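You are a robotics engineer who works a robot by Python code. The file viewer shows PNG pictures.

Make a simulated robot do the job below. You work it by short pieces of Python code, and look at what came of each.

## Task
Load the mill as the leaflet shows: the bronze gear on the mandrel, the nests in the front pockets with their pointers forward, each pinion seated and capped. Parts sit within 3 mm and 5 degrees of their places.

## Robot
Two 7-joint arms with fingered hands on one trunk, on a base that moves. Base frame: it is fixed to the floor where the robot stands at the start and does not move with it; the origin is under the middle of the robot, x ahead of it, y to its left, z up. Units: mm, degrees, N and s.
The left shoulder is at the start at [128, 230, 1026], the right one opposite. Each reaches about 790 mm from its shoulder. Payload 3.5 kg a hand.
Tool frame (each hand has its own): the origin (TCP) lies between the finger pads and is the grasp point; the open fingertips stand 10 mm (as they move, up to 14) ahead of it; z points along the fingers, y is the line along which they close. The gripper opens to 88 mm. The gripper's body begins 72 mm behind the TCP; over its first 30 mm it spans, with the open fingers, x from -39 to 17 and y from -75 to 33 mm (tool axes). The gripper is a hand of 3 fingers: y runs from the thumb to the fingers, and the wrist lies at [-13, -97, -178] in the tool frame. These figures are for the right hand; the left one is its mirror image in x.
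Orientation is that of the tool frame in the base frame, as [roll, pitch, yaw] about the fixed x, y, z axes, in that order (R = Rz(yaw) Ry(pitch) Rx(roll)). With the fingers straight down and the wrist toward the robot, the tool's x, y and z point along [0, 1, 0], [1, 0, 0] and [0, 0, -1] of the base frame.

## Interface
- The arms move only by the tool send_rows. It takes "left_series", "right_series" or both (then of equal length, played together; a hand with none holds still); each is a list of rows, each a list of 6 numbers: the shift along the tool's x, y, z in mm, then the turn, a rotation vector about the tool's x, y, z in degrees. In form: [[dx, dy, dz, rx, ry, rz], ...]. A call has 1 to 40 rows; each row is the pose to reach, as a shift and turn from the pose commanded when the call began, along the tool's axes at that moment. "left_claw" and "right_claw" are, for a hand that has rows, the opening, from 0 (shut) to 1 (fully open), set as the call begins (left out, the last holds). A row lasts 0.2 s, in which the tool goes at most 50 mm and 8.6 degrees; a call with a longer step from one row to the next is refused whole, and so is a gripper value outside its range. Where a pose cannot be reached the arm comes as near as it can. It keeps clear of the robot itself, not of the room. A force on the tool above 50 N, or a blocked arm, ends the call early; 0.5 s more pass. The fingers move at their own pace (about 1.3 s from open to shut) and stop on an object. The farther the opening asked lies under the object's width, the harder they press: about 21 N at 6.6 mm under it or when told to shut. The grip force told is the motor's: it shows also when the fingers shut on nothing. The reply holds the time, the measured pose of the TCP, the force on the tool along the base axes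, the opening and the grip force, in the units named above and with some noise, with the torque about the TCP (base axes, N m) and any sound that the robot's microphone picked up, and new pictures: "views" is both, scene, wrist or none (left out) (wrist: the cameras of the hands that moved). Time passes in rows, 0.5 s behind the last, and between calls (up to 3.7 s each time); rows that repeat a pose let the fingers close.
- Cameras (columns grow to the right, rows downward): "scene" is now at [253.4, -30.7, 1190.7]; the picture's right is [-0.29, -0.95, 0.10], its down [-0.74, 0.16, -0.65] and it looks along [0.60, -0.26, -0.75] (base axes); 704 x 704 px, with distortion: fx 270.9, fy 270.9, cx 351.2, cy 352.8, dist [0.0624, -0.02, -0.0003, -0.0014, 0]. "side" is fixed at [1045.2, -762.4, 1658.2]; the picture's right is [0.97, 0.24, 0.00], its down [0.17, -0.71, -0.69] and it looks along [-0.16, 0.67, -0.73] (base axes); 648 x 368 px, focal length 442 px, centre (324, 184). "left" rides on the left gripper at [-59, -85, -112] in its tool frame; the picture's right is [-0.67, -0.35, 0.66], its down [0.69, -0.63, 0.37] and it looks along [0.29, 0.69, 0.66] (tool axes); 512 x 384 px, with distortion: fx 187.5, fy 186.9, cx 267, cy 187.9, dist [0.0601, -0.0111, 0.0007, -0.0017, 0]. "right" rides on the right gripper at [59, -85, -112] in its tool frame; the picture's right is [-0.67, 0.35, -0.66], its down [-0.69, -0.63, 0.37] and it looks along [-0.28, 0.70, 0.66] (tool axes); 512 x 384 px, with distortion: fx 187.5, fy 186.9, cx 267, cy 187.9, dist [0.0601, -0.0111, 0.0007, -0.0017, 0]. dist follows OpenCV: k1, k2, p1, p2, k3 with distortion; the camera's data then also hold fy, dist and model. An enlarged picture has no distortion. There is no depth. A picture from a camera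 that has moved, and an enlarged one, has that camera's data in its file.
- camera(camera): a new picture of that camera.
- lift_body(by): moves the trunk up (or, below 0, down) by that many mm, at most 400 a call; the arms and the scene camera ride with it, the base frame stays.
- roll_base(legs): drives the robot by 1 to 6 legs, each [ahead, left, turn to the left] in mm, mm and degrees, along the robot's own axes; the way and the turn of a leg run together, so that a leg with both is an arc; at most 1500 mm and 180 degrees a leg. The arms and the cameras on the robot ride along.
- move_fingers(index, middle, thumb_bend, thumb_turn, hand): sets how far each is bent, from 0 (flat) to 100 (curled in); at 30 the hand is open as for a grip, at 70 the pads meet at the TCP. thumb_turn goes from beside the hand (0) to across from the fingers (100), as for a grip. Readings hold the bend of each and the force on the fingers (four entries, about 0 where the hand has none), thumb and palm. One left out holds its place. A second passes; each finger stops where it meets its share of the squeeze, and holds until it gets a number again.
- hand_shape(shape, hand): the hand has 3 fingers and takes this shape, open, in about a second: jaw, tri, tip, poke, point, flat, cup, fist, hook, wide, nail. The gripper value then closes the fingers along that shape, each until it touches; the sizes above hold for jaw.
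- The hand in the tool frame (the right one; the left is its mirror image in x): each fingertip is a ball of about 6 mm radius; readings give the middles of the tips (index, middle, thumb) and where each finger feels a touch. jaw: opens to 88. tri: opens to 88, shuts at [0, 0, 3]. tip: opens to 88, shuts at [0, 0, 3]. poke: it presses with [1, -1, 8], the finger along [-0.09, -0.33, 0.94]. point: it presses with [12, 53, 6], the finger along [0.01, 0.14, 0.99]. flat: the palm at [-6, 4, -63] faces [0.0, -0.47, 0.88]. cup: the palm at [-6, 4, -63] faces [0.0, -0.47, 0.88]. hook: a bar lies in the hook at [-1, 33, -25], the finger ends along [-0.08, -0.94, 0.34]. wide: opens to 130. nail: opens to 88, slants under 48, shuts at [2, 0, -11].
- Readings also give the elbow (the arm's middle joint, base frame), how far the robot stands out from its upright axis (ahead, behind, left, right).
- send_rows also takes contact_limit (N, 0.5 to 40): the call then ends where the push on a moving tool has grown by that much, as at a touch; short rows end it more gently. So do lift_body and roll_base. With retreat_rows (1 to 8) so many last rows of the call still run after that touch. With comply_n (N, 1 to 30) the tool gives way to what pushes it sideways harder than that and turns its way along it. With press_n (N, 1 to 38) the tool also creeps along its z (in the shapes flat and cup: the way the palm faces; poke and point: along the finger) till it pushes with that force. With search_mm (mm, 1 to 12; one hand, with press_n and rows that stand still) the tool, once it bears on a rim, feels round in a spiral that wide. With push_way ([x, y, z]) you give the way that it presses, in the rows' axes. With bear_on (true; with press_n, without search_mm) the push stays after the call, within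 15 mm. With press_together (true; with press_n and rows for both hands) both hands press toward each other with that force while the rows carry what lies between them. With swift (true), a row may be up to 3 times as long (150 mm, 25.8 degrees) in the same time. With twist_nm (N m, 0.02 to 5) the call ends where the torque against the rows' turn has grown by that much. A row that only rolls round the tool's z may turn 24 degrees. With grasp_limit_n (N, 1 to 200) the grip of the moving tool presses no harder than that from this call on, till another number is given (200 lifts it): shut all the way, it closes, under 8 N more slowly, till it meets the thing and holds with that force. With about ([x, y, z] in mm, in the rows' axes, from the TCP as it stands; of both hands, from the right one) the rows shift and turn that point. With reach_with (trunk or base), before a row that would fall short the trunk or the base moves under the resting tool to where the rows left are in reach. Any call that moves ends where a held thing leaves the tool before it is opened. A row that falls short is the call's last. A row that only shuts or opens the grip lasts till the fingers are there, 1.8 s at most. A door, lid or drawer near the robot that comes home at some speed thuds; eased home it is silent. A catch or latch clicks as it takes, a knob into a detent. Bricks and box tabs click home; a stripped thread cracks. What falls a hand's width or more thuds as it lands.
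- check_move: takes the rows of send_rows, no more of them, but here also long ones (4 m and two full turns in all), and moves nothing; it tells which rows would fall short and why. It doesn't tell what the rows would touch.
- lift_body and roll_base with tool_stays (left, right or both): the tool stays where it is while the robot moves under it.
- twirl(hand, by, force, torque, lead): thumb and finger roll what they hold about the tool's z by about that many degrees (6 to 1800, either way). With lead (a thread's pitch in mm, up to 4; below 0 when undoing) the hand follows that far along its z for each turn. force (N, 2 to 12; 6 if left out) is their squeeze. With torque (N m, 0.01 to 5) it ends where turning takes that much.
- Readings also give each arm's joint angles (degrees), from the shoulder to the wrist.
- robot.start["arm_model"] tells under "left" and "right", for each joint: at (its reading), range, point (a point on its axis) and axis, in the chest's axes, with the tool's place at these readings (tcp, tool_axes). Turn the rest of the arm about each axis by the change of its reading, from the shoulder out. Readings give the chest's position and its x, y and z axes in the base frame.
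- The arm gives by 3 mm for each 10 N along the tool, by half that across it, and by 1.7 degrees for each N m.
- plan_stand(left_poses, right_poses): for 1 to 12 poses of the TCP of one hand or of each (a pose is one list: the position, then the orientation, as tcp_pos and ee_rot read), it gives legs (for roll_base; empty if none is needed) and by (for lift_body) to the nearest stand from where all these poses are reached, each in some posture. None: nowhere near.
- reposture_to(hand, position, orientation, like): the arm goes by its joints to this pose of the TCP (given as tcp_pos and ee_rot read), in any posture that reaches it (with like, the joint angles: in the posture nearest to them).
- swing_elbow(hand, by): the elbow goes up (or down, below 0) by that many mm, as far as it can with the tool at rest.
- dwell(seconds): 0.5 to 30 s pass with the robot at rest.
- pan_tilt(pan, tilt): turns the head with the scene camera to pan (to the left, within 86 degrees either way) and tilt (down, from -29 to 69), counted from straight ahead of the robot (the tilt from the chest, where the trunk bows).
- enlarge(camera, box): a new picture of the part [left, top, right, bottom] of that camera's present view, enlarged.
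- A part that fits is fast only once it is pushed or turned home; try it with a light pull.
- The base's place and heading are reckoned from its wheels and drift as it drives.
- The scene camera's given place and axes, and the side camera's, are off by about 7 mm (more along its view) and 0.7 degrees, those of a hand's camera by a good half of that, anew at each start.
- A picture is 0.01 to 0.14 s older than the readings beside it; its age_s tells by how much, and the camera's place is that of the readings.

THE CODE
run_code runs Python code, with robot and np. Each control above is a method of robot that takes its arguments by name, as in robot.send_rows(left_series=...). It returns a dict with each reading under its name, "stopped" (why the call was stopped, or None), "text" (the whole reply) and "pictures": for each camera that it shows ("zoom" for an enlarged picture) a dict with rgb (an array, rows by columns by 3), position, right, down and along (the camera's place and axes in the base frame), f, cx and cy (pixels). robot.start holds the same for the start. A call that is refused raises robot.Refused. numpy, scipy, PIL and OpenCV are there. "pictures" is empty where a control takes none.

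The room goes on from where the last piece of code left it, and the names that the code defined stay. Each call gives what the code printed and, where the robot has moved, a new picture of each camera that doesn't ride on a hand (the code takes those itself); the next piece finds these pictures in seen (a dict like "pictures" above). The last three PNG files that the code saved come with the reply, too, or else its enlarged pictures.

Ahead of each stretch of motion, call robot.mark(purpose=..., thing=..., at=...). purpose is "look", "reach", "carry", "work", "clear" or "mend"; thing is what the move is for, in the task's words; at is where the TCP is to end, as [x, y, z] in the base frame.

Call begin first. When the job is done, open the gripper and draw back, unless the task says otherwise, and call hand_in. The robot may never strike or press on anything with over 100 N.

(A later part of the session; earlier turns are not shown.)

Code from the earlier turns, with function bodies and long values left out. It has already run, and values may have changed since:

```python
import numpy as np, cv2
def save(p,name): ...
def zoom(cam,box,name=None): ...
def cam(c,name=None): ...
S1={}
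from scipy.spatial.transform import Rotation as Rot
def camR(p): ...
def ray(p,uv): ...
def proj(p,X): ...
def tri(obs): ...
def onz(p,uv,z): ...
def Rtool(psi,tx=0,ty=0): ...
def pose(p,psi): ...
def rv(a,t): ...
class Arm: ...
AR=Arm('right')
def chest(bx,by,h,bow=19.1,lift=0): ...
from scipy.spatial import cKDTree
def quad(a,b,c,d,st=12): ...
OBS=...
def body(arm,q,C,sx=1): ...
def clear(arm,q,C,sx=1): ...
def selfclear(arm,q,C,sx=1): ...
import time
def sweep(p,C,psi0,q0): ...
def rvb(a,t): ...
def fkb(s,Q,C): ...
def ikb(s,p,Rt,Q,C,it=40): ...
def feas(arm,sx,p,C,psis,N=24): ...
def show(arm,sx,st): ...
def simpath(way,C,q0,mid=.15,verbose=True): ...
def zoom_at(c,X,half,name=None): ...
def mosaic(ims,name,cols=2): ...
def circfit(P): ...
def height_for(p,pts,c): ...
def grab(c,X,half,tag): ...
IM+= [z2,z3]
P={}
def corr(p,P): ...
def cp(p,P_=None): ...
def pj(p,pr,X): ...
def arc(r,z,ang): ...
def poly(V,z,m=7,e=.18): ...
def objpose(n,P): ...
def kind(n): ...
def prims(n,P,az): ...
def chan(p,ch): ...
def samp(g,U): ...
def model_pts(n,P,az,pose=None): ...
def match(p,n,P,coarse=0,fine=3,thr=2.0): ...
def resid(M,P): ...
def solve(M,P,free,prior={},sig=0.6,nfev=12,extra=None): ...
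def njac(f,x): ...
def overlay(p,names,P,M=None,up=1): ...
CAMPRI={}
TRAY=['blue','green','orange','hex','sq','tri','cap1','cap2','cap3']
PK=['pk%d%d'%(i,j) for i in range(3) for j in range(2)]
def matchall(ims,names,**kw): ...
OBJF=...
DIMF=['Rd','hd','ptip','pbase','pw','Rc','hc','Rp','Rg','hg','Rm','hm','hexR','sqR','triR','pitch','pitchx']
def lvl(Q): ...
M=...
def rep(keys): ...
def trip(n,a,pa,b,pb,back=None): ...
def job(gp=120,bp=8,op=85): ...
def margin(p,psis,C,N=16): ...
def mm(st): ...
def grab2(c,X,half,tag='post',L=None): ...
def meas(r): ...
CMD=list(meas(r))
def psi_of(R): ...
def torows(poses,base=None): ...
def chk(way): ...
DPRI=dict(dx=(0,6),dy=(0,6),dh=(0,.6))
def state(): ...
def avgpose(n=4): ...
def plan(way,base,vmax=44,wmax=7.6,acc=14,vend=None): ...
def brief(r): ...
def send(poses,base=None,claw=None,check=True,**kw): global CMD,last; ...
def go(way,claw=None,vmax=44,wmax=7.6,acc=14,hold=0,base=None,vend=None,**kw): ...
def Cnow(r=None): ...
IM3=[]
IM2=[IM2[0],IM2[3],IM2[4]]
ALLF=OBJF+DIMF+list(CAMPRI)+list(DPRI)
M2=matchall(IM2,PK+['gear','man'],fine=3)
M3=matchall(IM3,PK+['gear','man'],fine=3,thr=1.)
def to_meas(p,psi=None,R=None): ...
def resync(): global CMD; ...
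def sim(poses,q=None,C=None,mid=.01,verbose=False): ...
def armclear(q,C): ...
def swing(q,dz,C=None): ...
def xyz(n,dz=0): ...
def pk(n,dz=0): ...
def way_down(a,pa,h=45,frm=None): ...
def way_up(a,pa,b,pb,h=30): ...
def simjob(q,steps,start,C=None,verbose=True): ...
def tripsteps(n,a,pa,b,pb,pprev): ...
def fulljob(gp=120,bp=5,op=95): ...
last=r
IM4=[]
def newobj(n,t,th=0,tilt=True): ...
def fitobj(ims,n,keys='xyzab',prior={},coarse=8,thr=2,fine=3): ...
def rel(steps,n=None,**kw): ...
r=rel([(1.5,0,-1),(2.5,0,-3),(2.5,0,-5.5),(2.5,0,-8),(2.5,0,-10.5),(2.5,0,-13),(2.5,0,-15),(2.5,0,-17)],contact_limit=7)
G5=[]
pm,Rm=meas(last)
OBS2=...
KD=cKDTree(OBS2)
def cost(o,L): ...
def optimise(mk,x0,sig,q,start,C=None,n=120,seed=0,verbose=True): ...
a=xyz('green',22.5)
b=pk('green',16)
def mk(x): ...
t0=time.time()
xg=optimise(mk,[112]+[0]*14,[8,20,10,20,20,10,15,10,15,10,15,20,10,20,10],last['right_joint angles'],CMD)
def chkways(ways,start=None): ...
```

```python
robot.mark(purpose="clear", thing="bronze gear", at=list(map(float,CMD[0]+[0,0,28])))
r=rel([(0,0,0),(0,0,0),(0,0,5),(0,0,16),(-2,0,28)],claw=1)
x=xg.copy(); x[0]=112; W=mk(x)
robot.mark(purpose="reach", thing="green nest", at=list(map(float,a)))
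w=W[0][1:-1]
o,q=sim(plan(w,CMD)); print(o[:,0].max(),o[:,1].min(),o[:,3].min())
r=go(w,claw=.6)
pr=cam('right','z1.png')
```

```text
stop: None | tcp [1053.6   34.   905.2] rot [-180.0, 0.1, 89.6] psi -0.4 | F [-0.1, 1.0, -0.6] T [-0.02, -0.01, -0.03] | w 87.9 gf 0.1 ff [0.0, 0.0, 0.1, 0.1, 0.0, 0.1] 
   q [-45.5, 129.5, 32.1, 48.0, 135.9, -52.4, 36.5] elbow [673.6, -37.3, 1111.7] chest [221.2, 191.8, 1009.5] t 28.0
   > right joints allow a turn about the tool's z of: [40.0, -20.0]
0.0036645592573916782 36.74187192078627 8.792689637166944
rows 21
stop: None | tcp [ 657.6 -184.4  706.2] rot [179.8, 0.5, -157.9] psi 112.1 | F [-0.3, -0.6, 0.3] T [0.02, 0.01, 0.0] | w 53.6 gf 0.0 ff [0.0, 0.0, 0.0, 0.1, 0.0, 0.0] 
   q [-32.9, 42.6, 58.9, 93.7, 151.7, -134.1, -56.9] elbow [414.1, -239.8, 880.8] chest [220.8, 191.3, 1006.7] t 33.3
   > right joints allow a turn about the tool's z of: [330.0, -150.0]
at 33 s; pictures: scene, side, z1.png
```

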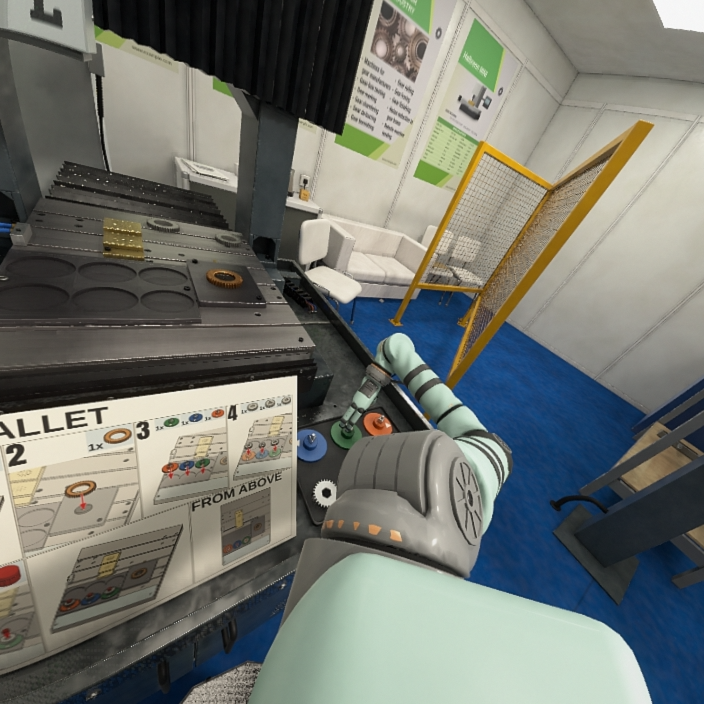

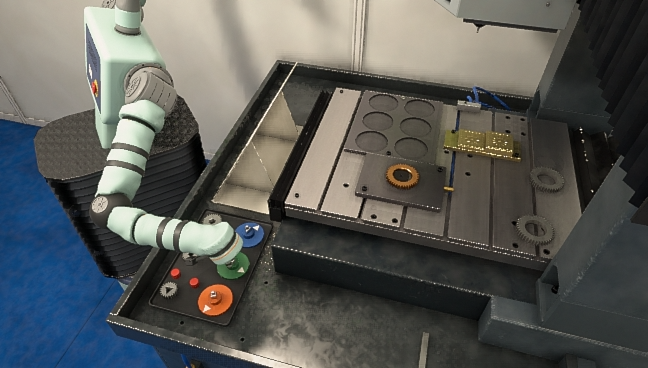

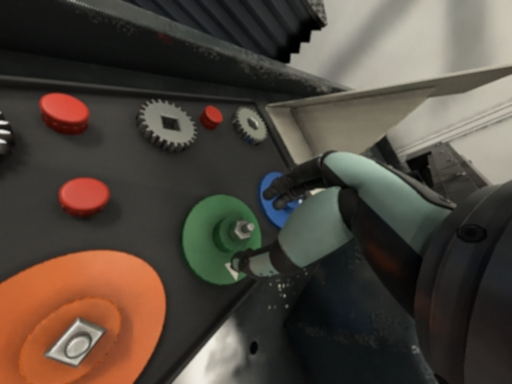

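```python
IM5=[]
p=grab2('right',xyz('green',12),60,L=IM5); p['skip']=[n for n in TRAY if n!='green']
p=grab2('right',xyz('orange',12),125,L=IM5); p['skip']=[n for n in TRAY if n!='orange']
p=grab2('right',(535,-130,655),80,L=IM5); p['skip']=['blue','green','orange']
p=grab2('right',(550,-250,655),90,L=IM5); p['skip']=['blue','green','orange']
p=grab2('scene',(640,-180,660),58,L=IM5); p['skip']=['hex','sq','tri','cap1','cap2','cap3']
M4=matchall(IM4,TRAY,coarse=8); M5=matchall(IM5,TRAY,coarse=14)
for m in M4+M5: print(m['p']['cam'],m['n'],m['sh'],round(m['frac'],2),end=' | ')
mosaic([overlay(p,TRAY,P) for p in IM5[:4]],'z1.png',2)
```

```text
scene blue [1. 1.] 0.75 | scene green [0. 0.] 0.76 | scene hex [1. 1.] 1.0 | right green [ 1. -2.] 0.7 | right hex [-2.  0.] 1.0 | right sq [2. 4.] 0.75 | right cap1 [ 0. -1.] 1.0 | right sq [2. 5.] 0.54 | right cap2 [ 3. -2.] 1.0 | right cap3 [ 3. -4.] 0.9 | scene blue [1. 2.] 0.72 | scene green [1. 1.] 0.52 | scene orange [1. 1.] 0.79 |
at 33 s; pictures: z1.png
```

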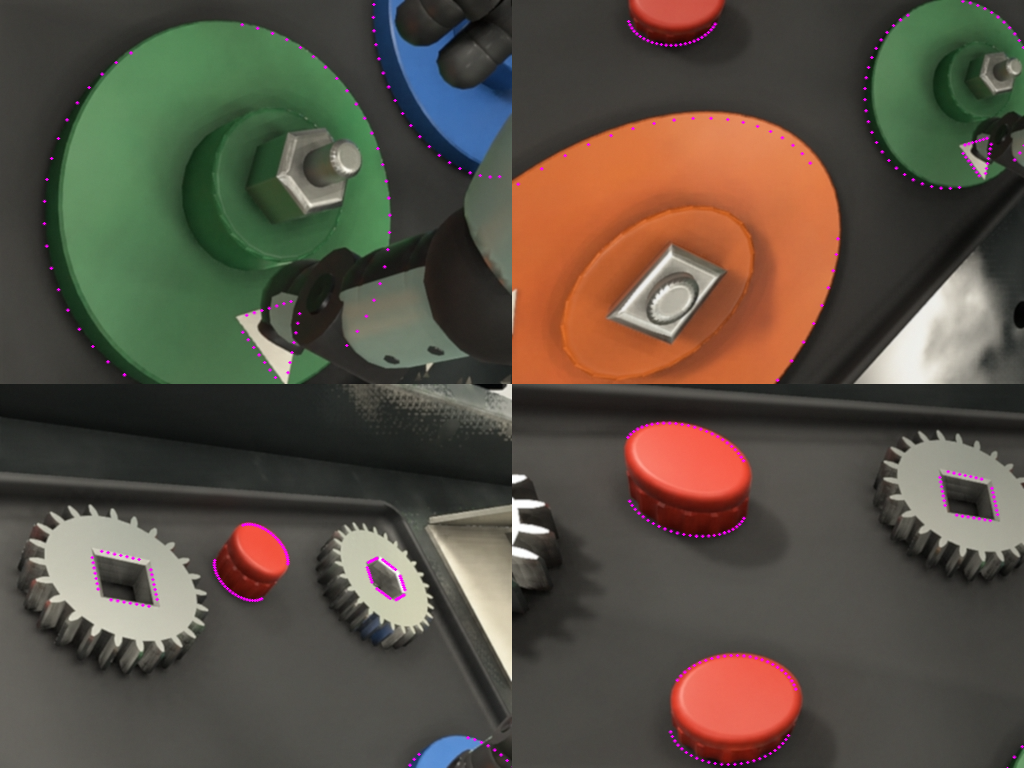

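```python
IM5[2]['skip']+=['hex','sq']; IM5[3]['skip']+=['sq','tri']
M5=matchall(IM5,TRAY,coarse=8)
for it in range(2):
    sd=solve(M+M2+M3+M4+M5,P,ALLF,{**CAMPRI,**DPRI},sig=[1,.5][it],extra=lvl,nfev=6)
rep(OBJF);rep(DIMF);rep(CAMPRI);rep(DPRI)
for MM in (M,M2,M3,M4,M5): print(np.median(np.abs(np.concatenate(resid(MM,P)))))
def keyfit(p,n,pts,zs):
    c=xyz(n); best=None
    for z in zs:
        K=onz(cp(p),pts,c[2]+z)[:,:2]-c[:2]; rr=np.linalg.norm(K,axis=1)
        if best is None or rr.std()<best[0]: best=(rr.std(),z,rr,(np.degrees(np.arctan2(K[:,1],K[:,0]))-P[n+'t']+180)%360-180)
    print(n,best)
keyfit(IM5[0],'green',[(287,131),(277,174),(303,214),(343,206),(325,129)],np.arange(25,40,.1))
keyfit(IM5[0],'green',[(258,146),(247,187),(271,222)],np.arange(15,25,.1))
keyfit(IM5[1],'orange',[(670-512,243),(727-512,273),(671-512,345),(608-512,317)],np.arange(25,40,.1))
print('stud',tri([(cp(IM5[0]),(348,157)),(cp(dict(S1['a'],cam='scene',tag='pre')),(482,172))]),xyz('green'))
zb=grab2('scene',xyz('blue',25),20,L=[]); save(zb,'z1.png')
```

```text
bluex=661.34(0.16) bluey=-77.17(0.16) bluez=643.54(1.19) bluet=63.15(0.25) greenx=656.46(0.11) greeny=-182.89(0.16) greenz=643.56(1.20) greent=-21.43(0.19) orangex=652.16(0.13) orangey=-289.55(0.18) orangez=643.66(1.20) oranget=-111.26(0.26) hexx=543.62(0.18) hexy=-60.76(0.20) hexz=644.70(1.18) hext=43.20(0.94) sqx=534.03(0.15) sqy=-178.77(0.22) sqz=644.78(1.18) sqt=26.90(0.77) trix=526.59(0.17) triy=-293.52(0.26) triz=644.78(1.20) trit=33.73(0.84) cap1x=528.37(0.16) cap1y=-124.39(0.22) cap1z=643.96(1.18) cap2x=521.05(0.13) cap2y=-245.02(0.22) cap2z=644.17(1.18) cap3x=581.36(0.11) cap3y=-259.33(0.20) cap3z=644.28(1.20) gearx=877.96(0.22) geary=34.42(0.15) gearz=849.57(1.16) manx=1056.57(0.34) many=34.71(0.24) manz=868.86(1.19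) platex=961.02(0.35) platey=253.07(0.26) platez=858.97(1.14) platet=-1.62(0.05)
Rd=42.31(0.06) hd=8.32(0.19) ptip=42.05(0.28) pbase=24.95(0.08) pw=9.12(0.15) Rc=10.97(0.07) hc=16.70(0.26) Rp=44.91(0.12) Rg=24.00(0.11) hg=10.87(0.20) Rm=23.19(0.23) hm=5.83(0.38) hexR=11.44(0.05) sqR=11.87(0.07) triR=14.32(0.16) pitch=91.90(0.12) pitchx=107.77(0.13)
scenetx=-0.06(0.28) scenerx=-0.05(0.02) scenety=0.98(0.85) scenery=-0.06(0.03) scenetz=-6.97(0.62) scenerz=0.17(0.02) sidetx=2.46(1.09) siderx=0.06(0.04) sidety=3.89(0.95) sidery=0.04(0.05) sidetz=-2.70(1.02) siderz=0.32(0.03) lefttx=0.73(0.80) leftrx=0.19(0.06) leftty=-0.13(0.84) leftry=0.05(0.04) lefttz=-1.03(0.61) leftrz=-0.04(0.03) righttx=-0.35(0.81) rightrx=-0.27(0.03) rightty=-0.50(0.46) rightry=-0.14(0.03) righttz=-0.38(0.64) rightrz=0.05(0.02)
dx=-0.96(0.14) dy=-1.97(0.44) dh=0.37(0.02)
0.17892845542668068
0.3429503466545275
0.15945075640754244
0.1760797418653289
0.27824768356165935
green (np.float64(0.2876837185889742), np.float64(34.70000000000014), array([ 9.96,  9.43,  9.91, 10.07,  9.38]), array([-150.28,  -91.89,  -31.59,   31.04,  148.61]))
green (np.float64(0.07096906863949691), np.float64(23.29999999999997), array([9.59, 9.58, 9.74]), array([-148.55,  -89.93,  -33.99]))
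orange (np.float64(0.3337358953271229), np.float64(36.30000000000016), array([10.  ,  9.85,  9.84,  9.14]), array([-90.12, 177.68,  91.19,  -0.18]))
stud (array([ 656.52, -182.24,  688.68]), array([0.23, 0.23])) [ 656.46 -182.89  643.56]
at 33 s; pictures: z1.png
```

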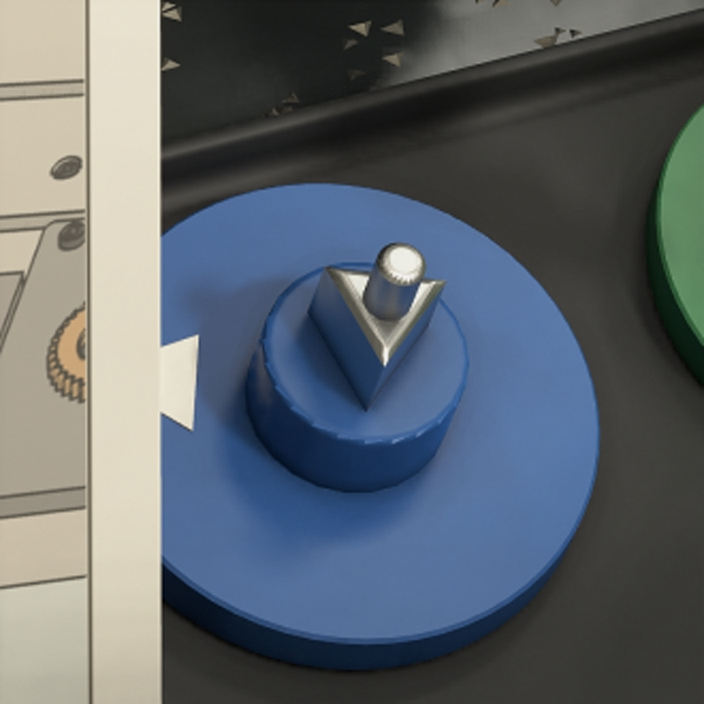

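```python
print(last['right_fingertips'])
resync(); gp=112.
g=xyz('green',22.8)-Rtool(gp)@[-1.8,0,0]
r=go([(g+[0,0,20],gp),(g,gp)],vmax=12,acc=5,hold=0)
print(g, r['right_fingertips'])
```

```text
[[4.0, 31.5, 4.1], [-8.8, 32.6, 3.8], [-0.4, -32.4, 3.3]]
rows 6
stop: None | tcp [ 655.1 -183.2  666.3] rot [-179.9, 0.0, -157.8] psi 112.2 | F [0.9, 0.8, 0.3] T [-0.01, 0.01, -0.01] | w 53.6 gf 0.1 ff [0.1, 0.0, 0.1, 0.0, 0.1, 0.1] 
   q [-28.2, 39.3, 56.0, 91.0, 145.0, -134.1, -60.2] elbow [415.4, -228.2, 852.4] chest [220.8, 191.3, 1006.8] t 34.8
   > right joints allow a turn about the tool's z of: [330.0, -150.0]
[ 654.79 -183.56  666.36] [[4.0, 31.5, 4.1], [-8.8, 32.6, 3.8], [-0.4, -32.4, 3.3]]
at 35 s; pictures: scene, side
```

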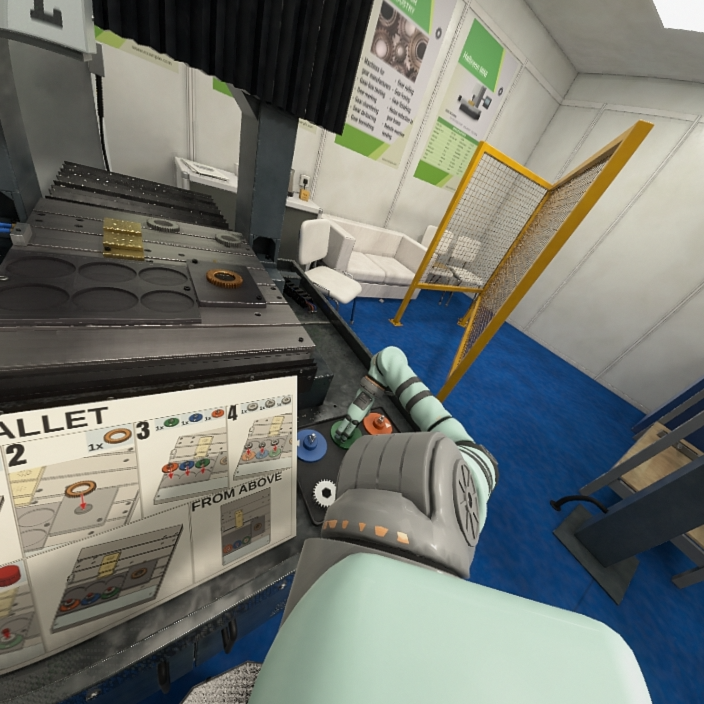

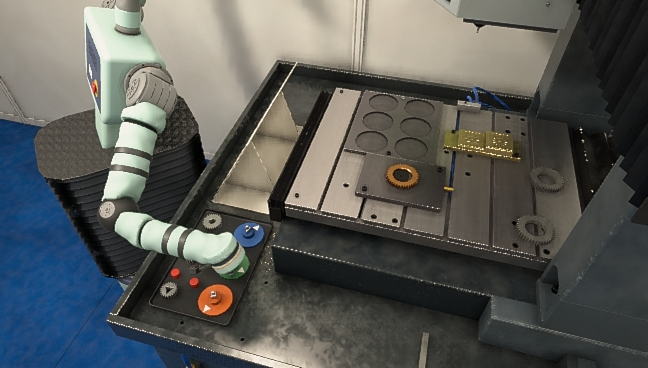

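```python
r=rel([(0,0,-2)]*4,claw=0)
print(r['right_fingertips'])
def look(X,halves=(75,54,40)):
    L=[]
    for c,h in zip(('right','side','scene'),halves): grab2(c,X,h,L=L)
    return L
G5=look(xyz('green',10))
newobj('green_h',xyz('green'),P['greent'])
MM=fitobj(G5,'green_h','xyztab',prior={'green_ha':(0,1.),'green_hb':(0,1.),'green_hz':(P['greenz'],1),'green_ht':(P['greent'],5)})
def mos(L,names,name='z1.png'):
    ims=[overlay(p,names,P) for p in L]
    if len(ims)==3:
        Mx=np.zeros((752,648+704,3),np.uint8); Mx[:384,:512]=ims[0]; Mx[384:,:648]=ims[1]; Mx[:704,648:]=ims[2]; save(Mx,name)
    else: mosaic(ims,name)
mos(G5,['green_h'])
```

```text
stop: None | tcp [ 655.  -183.1  664.3] rot [-179.9, 0.0, -157.8] psi 112.2 | F [-0.4, 0.0, 0.6] T [0.0, -0.01, -0.03] | w 26.0 gf 13.3 ff [1.9, 0.1, 0.1, 0.0, 1.6, 0.0] 
   q [-28.0, 39.2, 55.9, 91.0, 144.6, -134.0, -60.2] elbow [418.2, -224.6, 851.9] chest [220.7, 191.4, 1006.8] t 36.1
   > right joints allow a turn about the tool's z of: [330.0, -150.0]
[[5.4, 18.3, 4.0], [-9.0, 19.2, 4.5], [0.0, -24.1, 2.9]]
green_h x=656.73(0.14) y=-184.14(0.15) z=643.27(0.15) t=-21.33(0.45) a=-0.04(0.32) b=0.15(0.38) [('side', np.float64(0.63), 0.13), ('scene', np.float64(0.46), 0.19)]
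at 36 s; pictures: scene, side, z1.png
```

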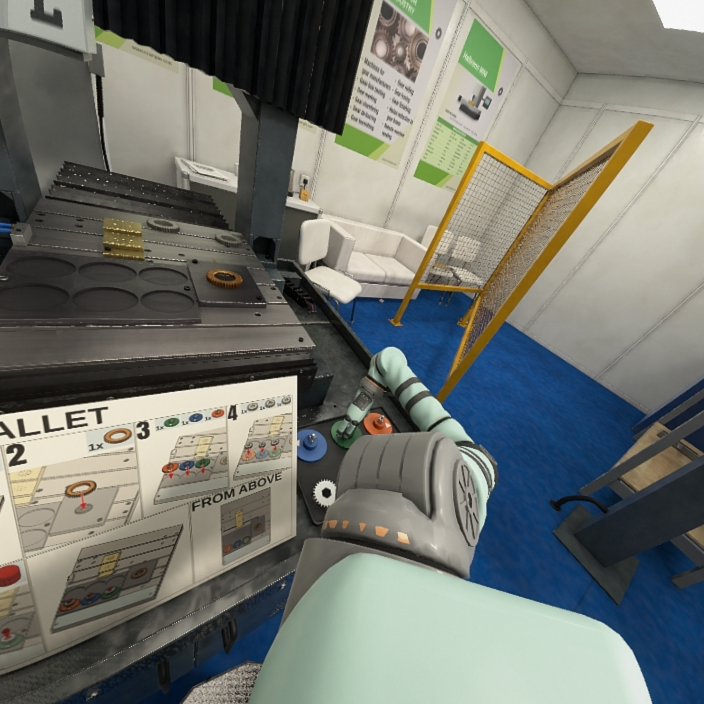

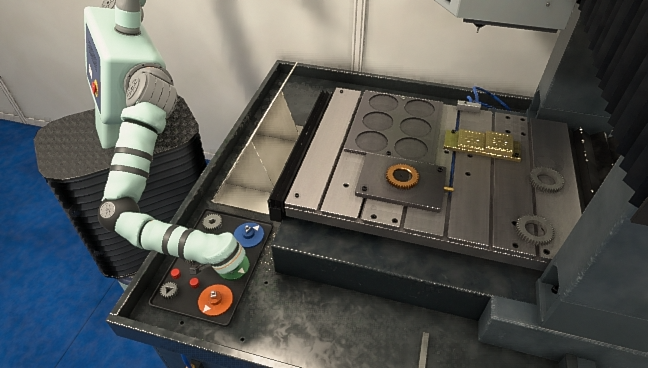

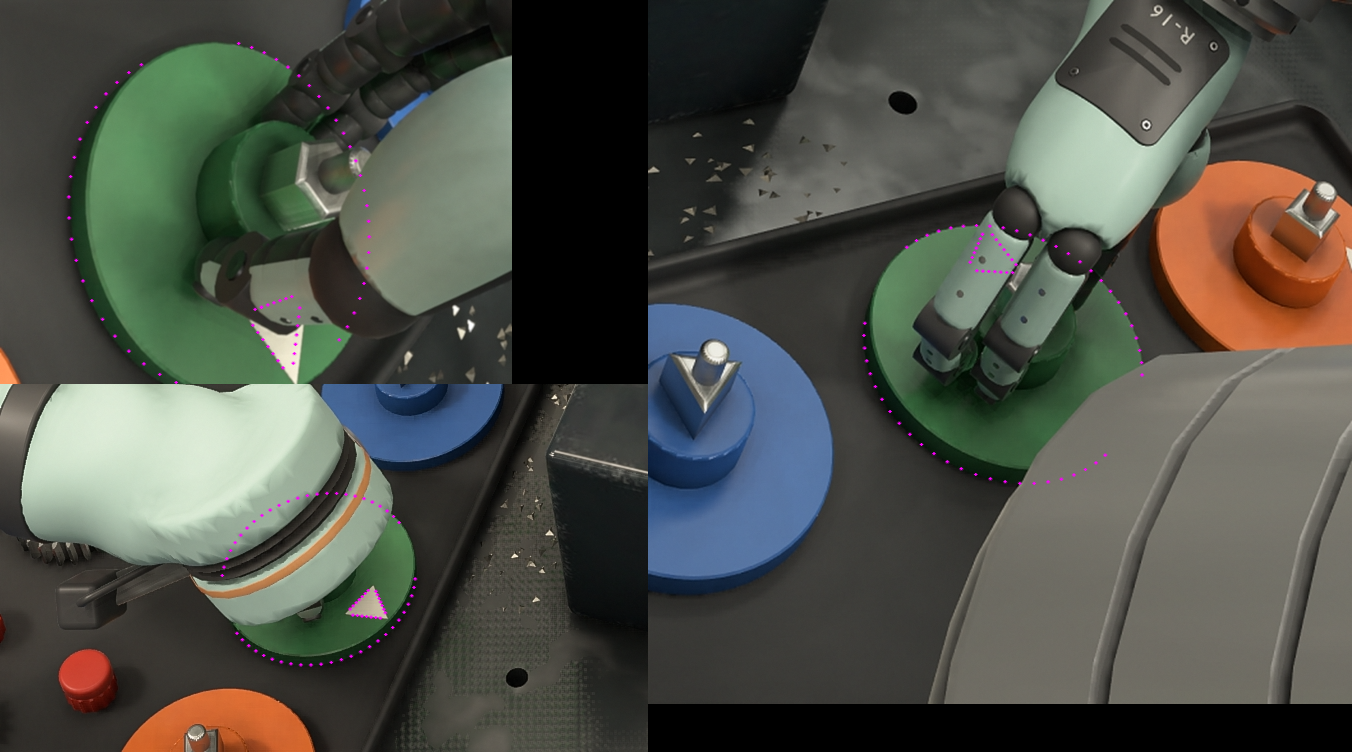

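```python
r=robot.dwell(seconds=.5); last=r; brief(r); print(r['right_fingertips'],r['right_bend'])
G5=look(xyz('green',10))
MM=fitobj(G5,'green_h','xyztab',prior={'green_ha':(0,1.),'green_hb':(0,1.),'green_hz':(P['greenz'],1),'green_ht':(P['greent'],5)})
mos(G5,['green_h'])
```

```text
stop: None | tcp [ 655.1 -183.4  663.8] rot [-179.9, 0.0, -157.8] psi 112.2 | F [0.4, 0.2, -0.4] T [-0.01, -0.02, 0.03] | w 25.1 gf 14.6 ff [7.5, 6.2, 0.1, 0.1, 13.7, 0.1] 
   q [-27.9, 39.2, 55.9, 90.9, 144.6, -134.0, -60.3] elbow [418.2, -224.6, 851.9] chest [220.9, 191.2, 1006.7] t 36.6
[[5.8, 16.6, 2.8], [-10.4, 18.1, 4.4], [0.0, -22.0, 1.1]] [60.0, 59.0, 56.0, 100.0]
green_h x=657.08(0.14) y=-184.09(0.15) z=643.40(0.15) t=-22.25(0.46) a=-0.08(0.33) b=0.13(0.37) [('side', np.float64(0.65), 0.17), ('scene', np.float64(0.48), 0.18)]
at 37 s; pictures: scene, side, z1.png
```

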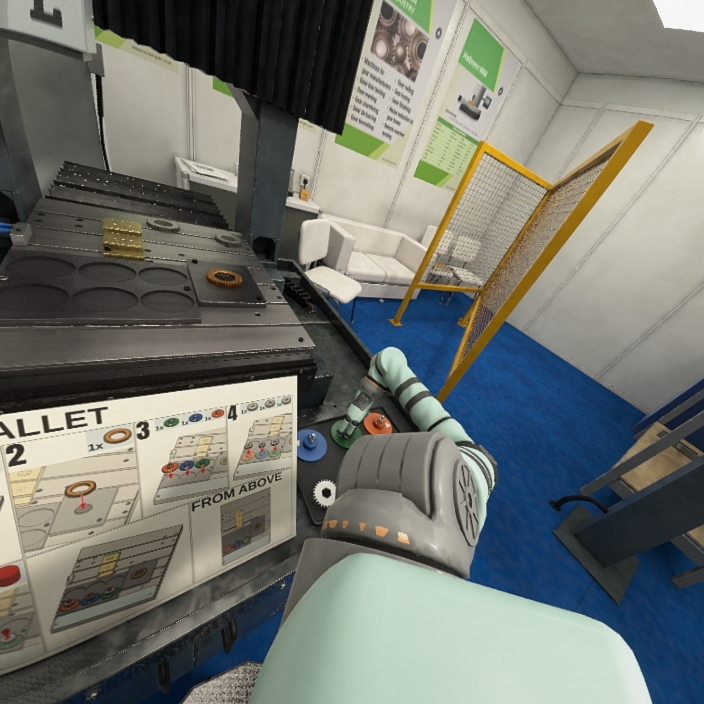

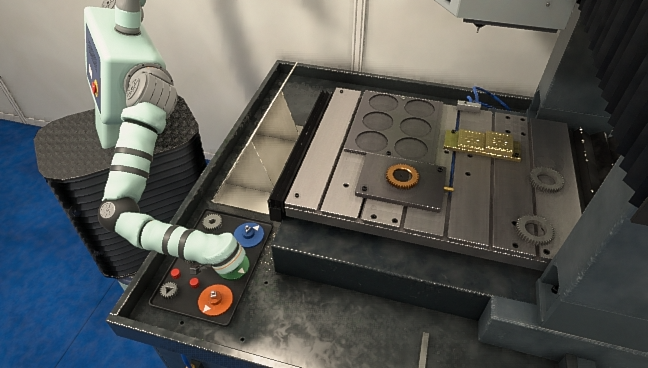

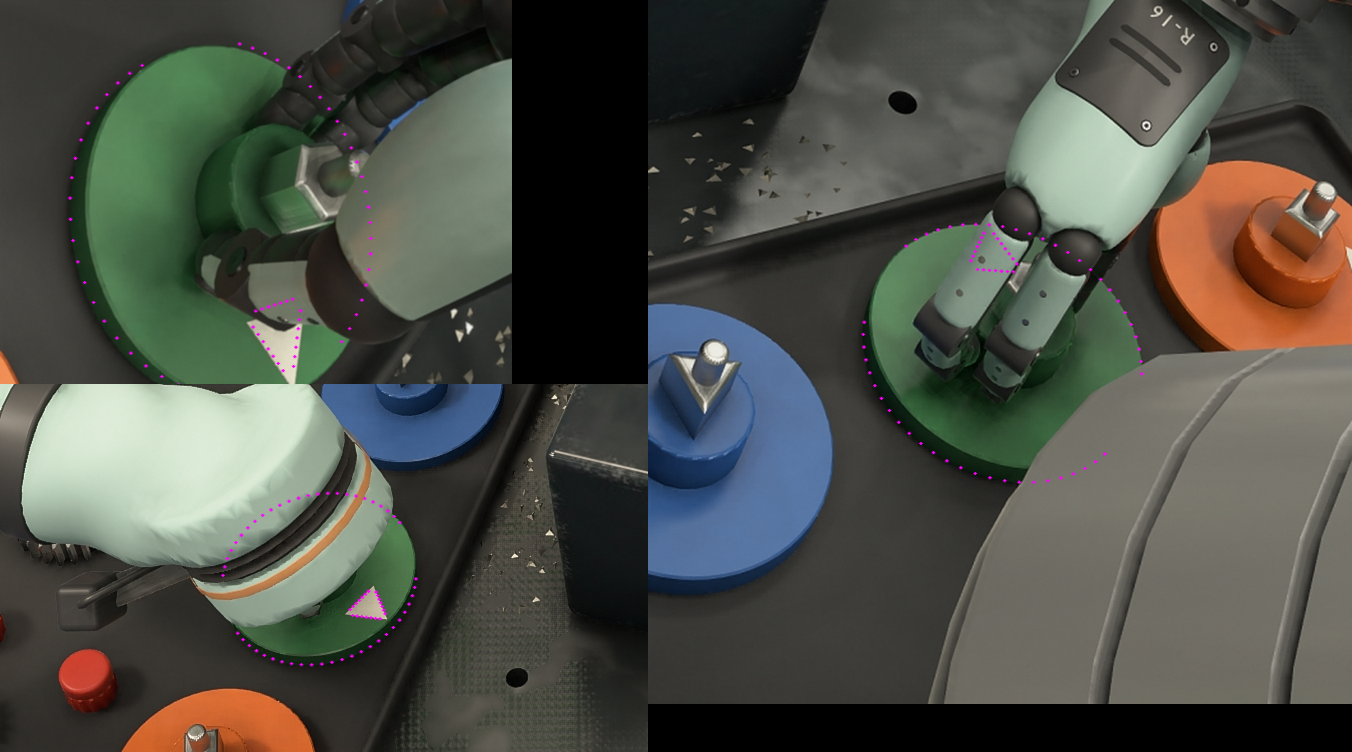

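```python
def heldclear(poses,Rr,dz):
    ang=np.linspace(0,2*np.pi,16,endpoint=False); out=[]
    for p_,R_ in poses:
        pts=p_+np.c_[Rr*np.cos(ang),Rr*np.sin(ang),np.full(16,dz)]@R_.T; out.append(KD.query(pts)[0].min())
    return np.array(out)
def inhand(n,r=None):
    pm,Rm=meas(r or last); t,R=objpose(n,P); return Rm.T@(t-pm),Rm.T@R
def tool_for(ih,t,th,level=True):
    """tool pose that puts the held part at t with heading th"""
    Rt=rv((0,0,1),np.radians(th))@ih[1].T
    if not level: Rt=Rtool(psi_of(Rt))
    return np.array(t)-Rt@ih[0],Rt
IH=inhand('green_h'); print(IH[0])
FRONT=180+P['platet']
bt,Rb=tool_for(IH,pk('green',9),FRONT,False); pb=psi_of(Rb); print(bt,pb)
resync(); a0=CMD[0]
w=[(a0+[0,0,38],112),((668,-183,795),66),((720,-135,915),37),((860,41,935),0),(bt+[-15,-15,22],pb+6),(bt,pb)]
pl_=plan(w,CMD); o,q=sim(pl_); print(o[:,0].max(),o[:,1].min(),o[:,3].min(),q.round(),heldclear(pl_,42,21).round())
robot.mark(purpose="carry", thing="green nest", at=list(map(float,bt-[0,0,15])))
r=go(w)
newobj('green_h',meas(r)[0]+meas(r)[1]@IH[0],P['green_ht']+psi_of(meas(r)[1])-112.2)
G5=look(xyz('green_h',5),(95,54,45))
MM=fitobj(G5,'green_h','xyztab',prior={'green_ha':(0,1.5),'green_hb':(0,1.5)})
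mos(G5,['green_h','pk00','pk10']); print(pk('green'),FRONT,inhand('green_h')[0])
```

```text
[-1.57 -1.35 20.4 ]
[960.49 161.28 888.37] -47.173542469806264
0.002434545230995385 46.291300074988236 2.4854786088101406 [ -64.  138.   76.   65.  112. -109.  136.] [110.  93.  78.  72.  70.  69.  68.  67.  64.  52.  44.  49.  46.  51.  56.  59.  61.  62.  54.  47.  42.  37.  30.  22.  13.   7.]
rows 26
stop: None | tcp [961.8 159.2 890.5] rot [179.8, 0.1, 42.8] psi -47.2 | F [-0.5, 0.6, -1.8] T [0.04, -0.01, 0.0] | w 22.0 gf 21.2 ff [11.1, 9.2, 0.0, 0.0, 18.7, 0.1] 
   q [-54.3, 139.1, 60.7, 66.1, 115.8, -102.8, 134.8] elbow [681.9, 19.8, 1112.3] chest [220.7, 192.5, 1010.1] t 42.9
   > right joints allow a turn about the tool's z of: [20.0, -120.0]
green_h x=957.20(0.14) y=158.32(0.13) z=868.19(0.12) t=-184.32(0.32) a=1.95(0.25) b=-1.61(0.20) [('right', np.float64(0.56), 1.12), ('side', np.float64(0.82), 0.69), ('scene', np.float64(0.82), 0.51)]
[958.42 161.21 858.97] 178.37743721521642 [-3.93 -2.56 22.31]
at 43 s; pictures: scene, side, z1.png
```

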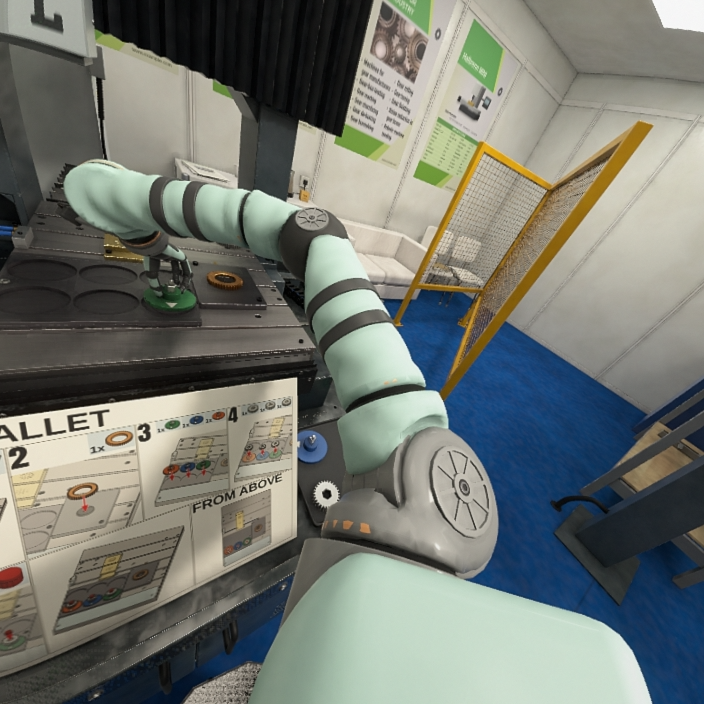

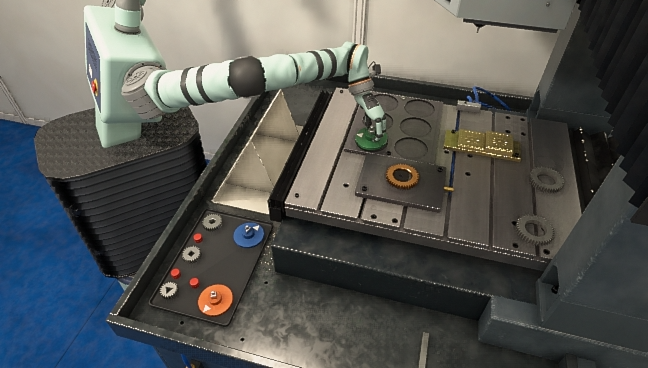

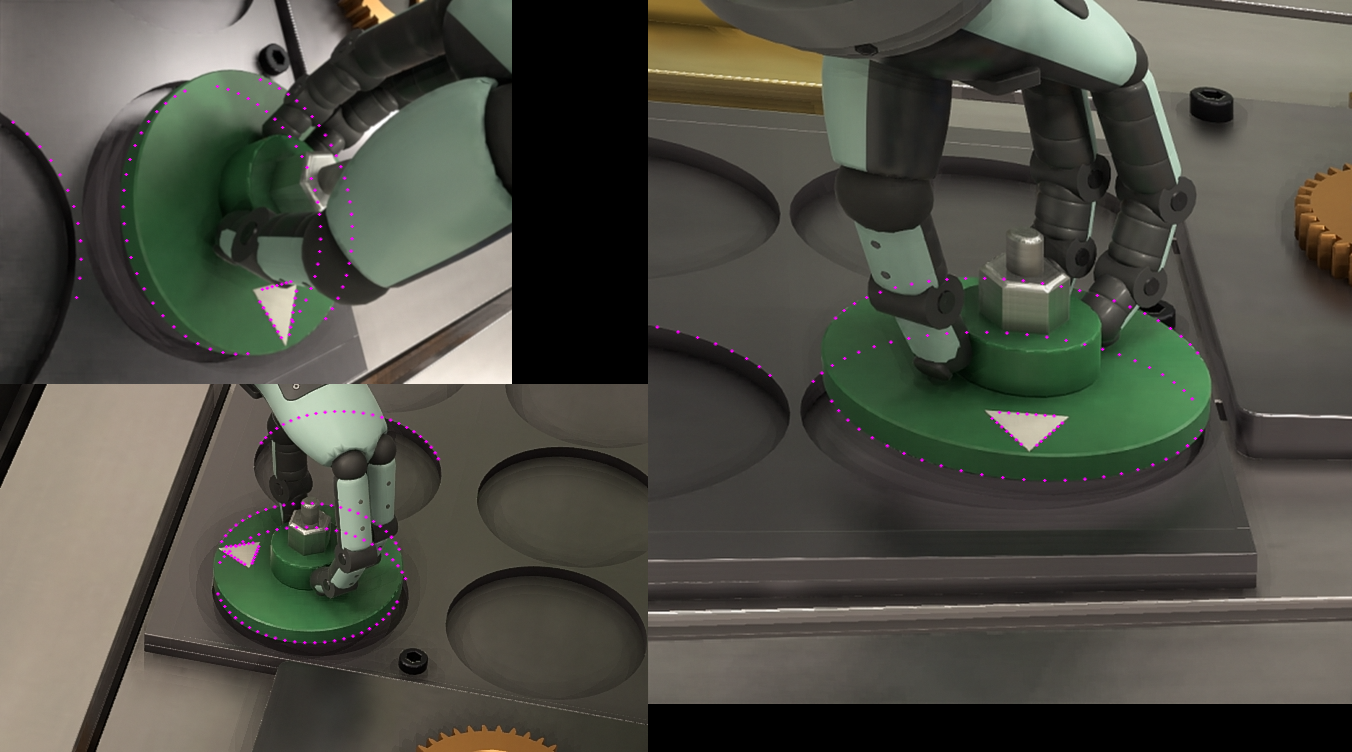

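```python
pr=cam('right'); pr.update(cam='right',tag='post')
save(overlay(pr,PK+['green_h'],P,up=2),'z1.png')
L=[]
grab2('right',pk('blue'),120,L=L); grab2('right',objpose('pk01',P)[0],90,L=L)
mosaic([overlay(p,PK,P,up=1) for p in L],'z2.png')
print(pr['position'],meas(last)[0]+meas(last)[1]@[59,-85,-112])
```

```text
[ 947.7  263.1 1002.6] [ 947.22  262.07 1002.1 ]
at 43 s; pictures: z1.png, z2.png
```

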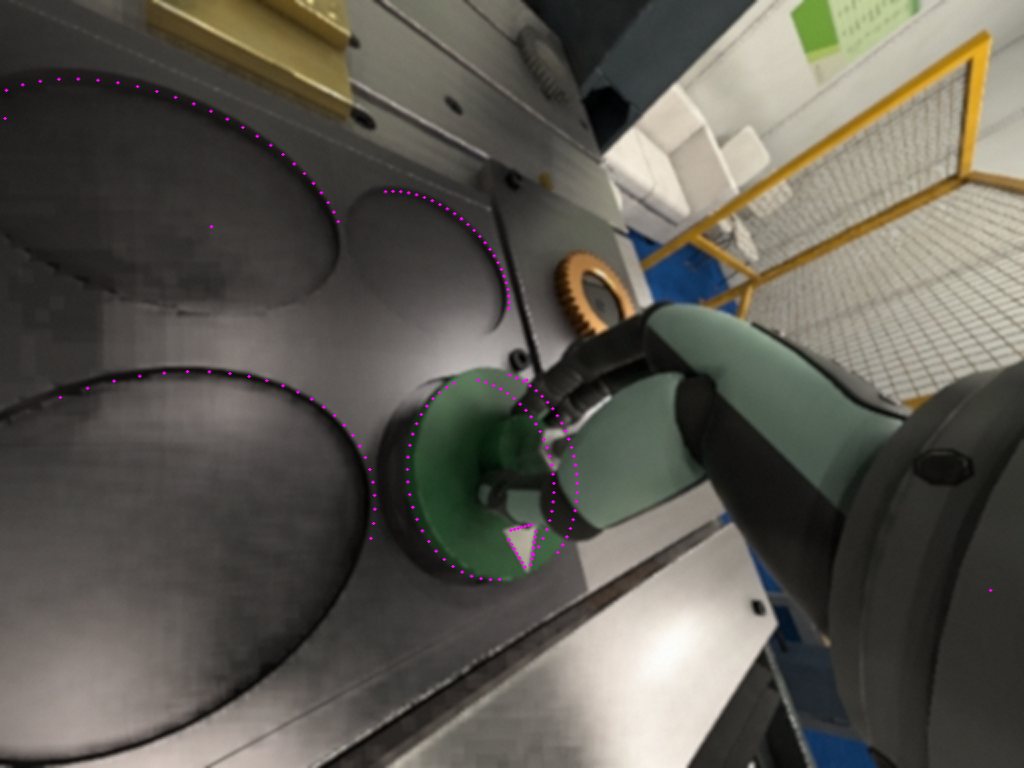

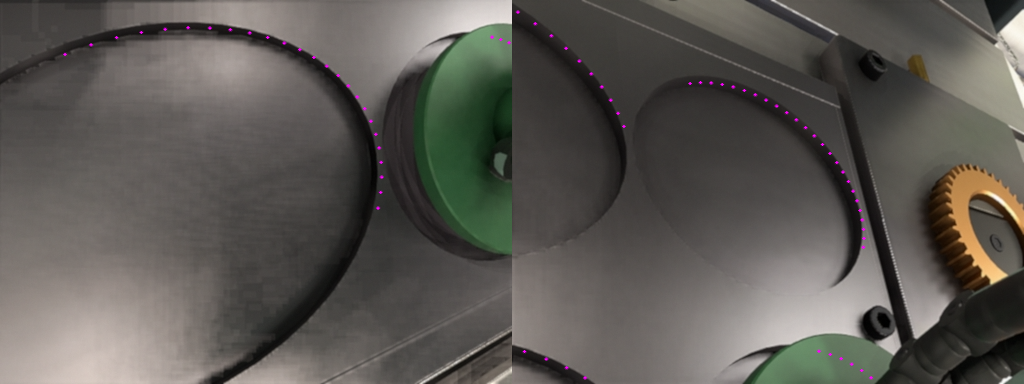

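```python
LOG=[(robot.start['pictures']['right'],[431.4,-312.0,1014.4],[-179.9,-0.1,90.0]),(IM[16],[431.1,-312.1,1014.7],[-179.9,-0.2,90.0]),(IM2[1],[696.0,210.0,1012.8],[-179.8,-0.2,133.0]),(IM3[0],[873.6,35.9,907.8],[-180,0,120.1]),(IM5[0],[657.6,-184.4,706.2],[179.8,0.5,-157.9]),(G5[0],last['right_tcp_pos'],last['right_ee_rot']),(pr,last['right_tcp_pos'],last['right_ee_rot'])]
Rc0=None
for p,t,e in LOG:
    R=Rot.from_euler('xyz',e,degrees=True).as_matrix(); Rc=R.T@camR(p); Rc0=Rc if Rc0 is None else Rc0
    print(R.T@(p['position']-t),Rot.from_matrix(Rc@Rc0.T).as_rotvec(degrees=True),p['age_s'])
for i in range(4): print(cam('right')['position'],cam('scene')['position'])
print(robot.camera(camera='right')['text'], robot.camera(camera='right')['taken'])
```

```text
[  57.89  -84.09 -110.05] [0. 0. 0.] 0.035
[  58.09  -83.99 -110.05] [ 0.06 -0.05 -0.  ] 0.03
[  58.49  -85.13 -112.1 ] [ 0.03 -0.13  0.12] 0.047
[  57.61  -85.43 -111.7 ] [ 0.02 -0.06  0.16] 0.037
[  59.91  -83.9  -111.72] [ 0.16 -0.03  0.14] 0.022
[  60.05  -85.42 -112.5 ] [ 0.22 -0.01  0.18] 0.034
[  60.05  -85.42 -112.5 ] [ 0.22 -0.01  0.18] 0.034
[ 947.7  263.1 1002.6] [ 370.4  202.6 1214. ]
[ 947.7  263.1 1002.6] [ 370.4  202.6 1214. ]
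[ 947.7  263.1 1002.6] [ 370.4  202.6 1214. ]
[ 947.7  263.1 1002.6] [ 370.4  202.6 1214. ]
taken
at 43 s; pictures: none, as the robot has not moved
```

```python
_corr=corr
def corr(p,P):
    pos,R=_corr(p,P); g=p.get('grp')
    if g: pos=pos+[P[g+'ox'],P[g+'oy'],P[g+'oz']]
    return pos,R
NG=[0]
def group(L):
    pri={}; NG[0]+=1
    for p in L:
        if p['cam']=='side': continue
        g='g%d%s'%(NG[0],p['cam']); p['grp']=g
        for k in ('ox','oy','oz'): P[g+k]=0.; pri[g+k]=(0,1.2)
    return pri
def joint(L,objs,anchors,prior,coarse=8,thr=1.5,show=True):
    """objs: {name: keys}; anchors: fixed things that pin the moving cameras"""
    pri={**group(L),**prior}; free=[k for k in pri if k.startswith('g') and k[-2]=='o']+[n+k for n,ks in objs.items() for k in ks]
    names=list(objs)+anchors
    MM=matchall(L,names,coarse=coarse,fine=3,thr=thr)
    for it in range(3):
        s=solve(MM,P,free,pri,sig=[1.5,.5,.5][it],nfev=12); MM=matchall(L,names,fine=3,thr=thr)
    for n,ks in objs.items(): print(n,' '.join('%s=%.2f(%.2f)'%(k,P[n+k],s[n+k]) for k in ks))
    print('offs',{k:round(P[k],1) for k in free if k.startswith('g') and k[-2]=='o'})
    if show: print([(m['p']['cam'],m['n'],round(float(m['frac']),2),round(float(np.median(np.abs(x))),2)) for m,x in zip(MM,resid(MM,P))])
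    return MM
L[0]['skip']=['green_h','pk00']; L[1]['skip']=['green_h','pk00','pk10']
for p in G5: p['skip']=['pk00']
G5[0]['skip']+=['pk10']
ex=[grab2('scene',pk('blue')+[50,0,0],58,L=[])]; ex[0]['skip']=['green_h','pk00','pk01']
MM=joint(G5+L+ex,{'green_h':'xyztab'},['pk10','pk01','pk11','pk20'],{'green_ha':(0,2.5),'green_hb':(0,2.5)})
mos(G5,['green_h','pk00','pk10']); print(pk('green'),FRONT,inhand('green_h')[0])
```

```text
green_h x=956.97(0.13) y=158.03(0.13) z=868.42(0.11) t=-184.33(0.27) a=2.24(0.20) b=-1.75(0.17)
offs {'g1rightox': -1.0, 'g1rightoy': -1.9, 'g1rightoz': -1.5, 'g1sceneox': -0.5, 'g1sceneoy': -0.2, 'g1sceneoz': 0.3}
[('right', 'green_h', 0.69, 0.24), ('side', 'green_h', 0.83, 0.34), ('side', 'pk10', 0.52, 0.2), ('side', 'pk01', 0.96, 0.05), ('side', 'pk11', 0.76, 0.1), ('scene', 'green_h', 0.82, 0.26), ('scene', 'pk01', 0.52, 0.21), ('right', 'pk10', 1.0, 0.11), ('right', 'pk01', 1.0, 0.1), ('scene', 'pk10', 1.0, 0.12), ('scene', 'pk11', 1.0, 0.09)]
[958.42 161.21 858.97] 178.37743721521642 [-4.3  -2.5  22.08]
at 43 s; pictures: z1.png
```

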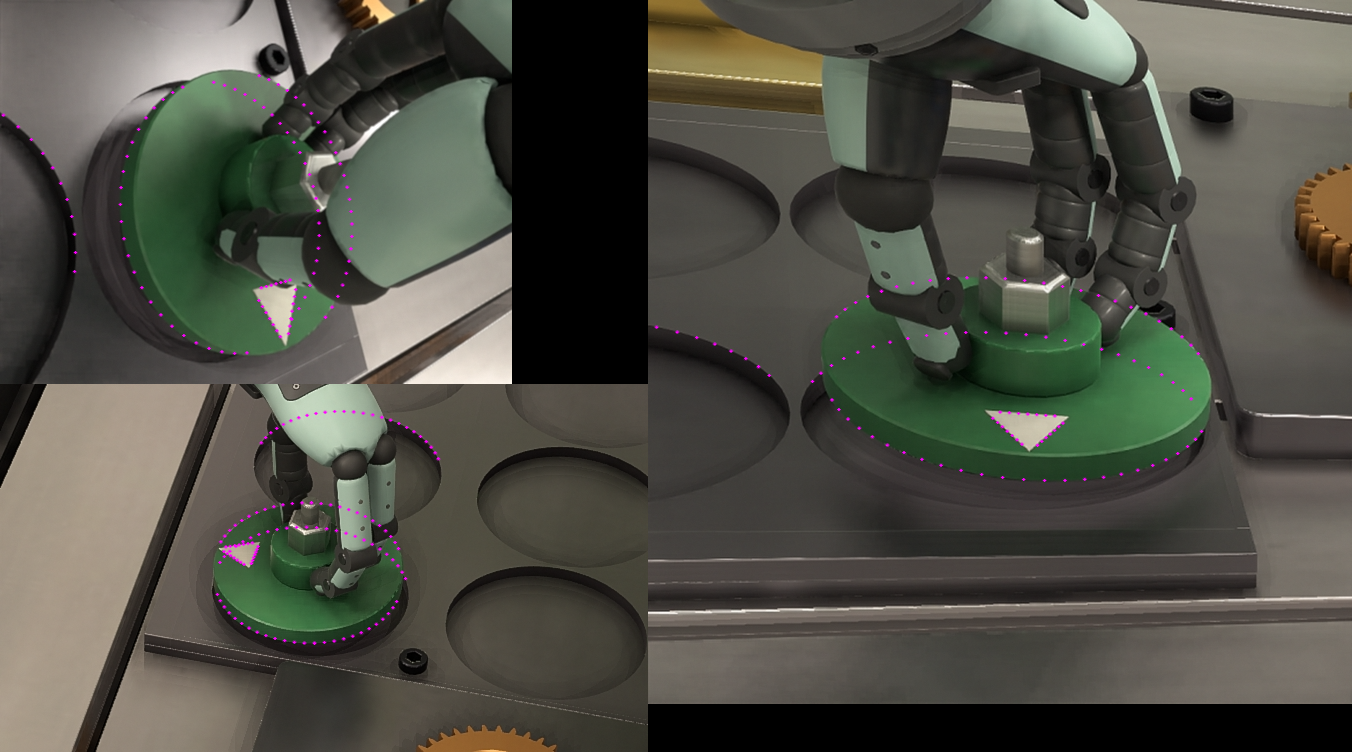

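```python
def place_rows(n,target,th,zs,fr=None):
    """rows that take the held part n from its fitted pose to (target xy, heading th), its origin at heights zs"""
    t,R=objpose(n,P); pm,Rm=meas(last); Rd=rv((0,0,1),np.radians(th)); D=Rot.from_matrix(Rd@R.T).as_rotvec()
    out=[]
    for i,z in enumerate(zs):
        f=1. if fr is None or i>=len(fr) else fr[i]
        Dm=Rot.from_rotvec(D*f).as_matrix(); tt=np.r_[t[:2]+(np.array(target[:2])-t[:2])*f,z]
        out.append((tt+Dm@(pm-t)+(CMD[0]-pm),Dm@CMD[1]))
    return out
ps_=place_rows('green_h',pk('green'),FRONT,[867,864.5,862,859.5,857,854.5,852.5,850.5],fr=[.45,.85])
r=send(ps_,contact_limit=5)
P['green_hz']=854.;P['green_hx'],P['green_hy']=pk('green')[:2];P['green_ht']=FRONT;P['green_ha']=P['green_hb']=0.
def look2(n):
    L=look(xyz(n,5),(95,54,45)); L.append(grab2('scene',(1010,250,860),58,L=[])); L[-1]['skip']=[n]; return L
G5=look2('green_h')
for p in G5: p['skip']=p.get('skip',[])+['pk00']
G5[0]['skip']+=['pk10','pk01']
MM=joint(G5,{'green_h':'xyztab'},['pk10','pk11','pk20'],{'green_ha':(0,2.5),'green_hb':(0,2.5)},show=False)
mos(G5[:3],['green_h']); print(pk('green'),FRONT)
```

```text
stop: stopped in row 8 (right hand): the force on the tool changed by as much as was asked; the commanded pose now lies on the row's line, as far along as the tool got | tcp [962.3 165.6 875.3] rot [179.5, 2.9, 45.4] psi -44.6 | F [0.3, 0.4, 0.7] T [0.0, -0.03, 0.0] | w 22.5 gf 20.8 ff [11.0, 10.1, 0.0, 0.0, 19.1, 0.0] 
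   q [-56.6, 141.7, 60.2, 63.4, 115.8, -100.9, 130.6] elbow [683.6, 32.5, 1108.0] chest [220.6, 192.6, 1010.1] t 45.2
   > right joints allow a turn about the tool's z of: [10.0, -110.0]
   > stopped in row 8 (right hand): the force on the tool changed by as much as was asked; the commanded pose now lies on the row's line, as far along as the tool got
green_h x=958.04(0.22) y=161.78(0.32) z=853.92(0.17) t=179.95(0.68) a=0.05(0.55) b=0.57(0.20)
offs {'g2rightox': 0.1, 'g2rightoy': -0.1, 'g2rightoz': -0.3, 'g2sceneox': -0.7, 'g2sceneoy': -0.3, 'g2sceneoz': 0.3}
[958.42 161.21 858.97] 178.37743721521642
at 45 s; pictures: scene, side, z1.png
```

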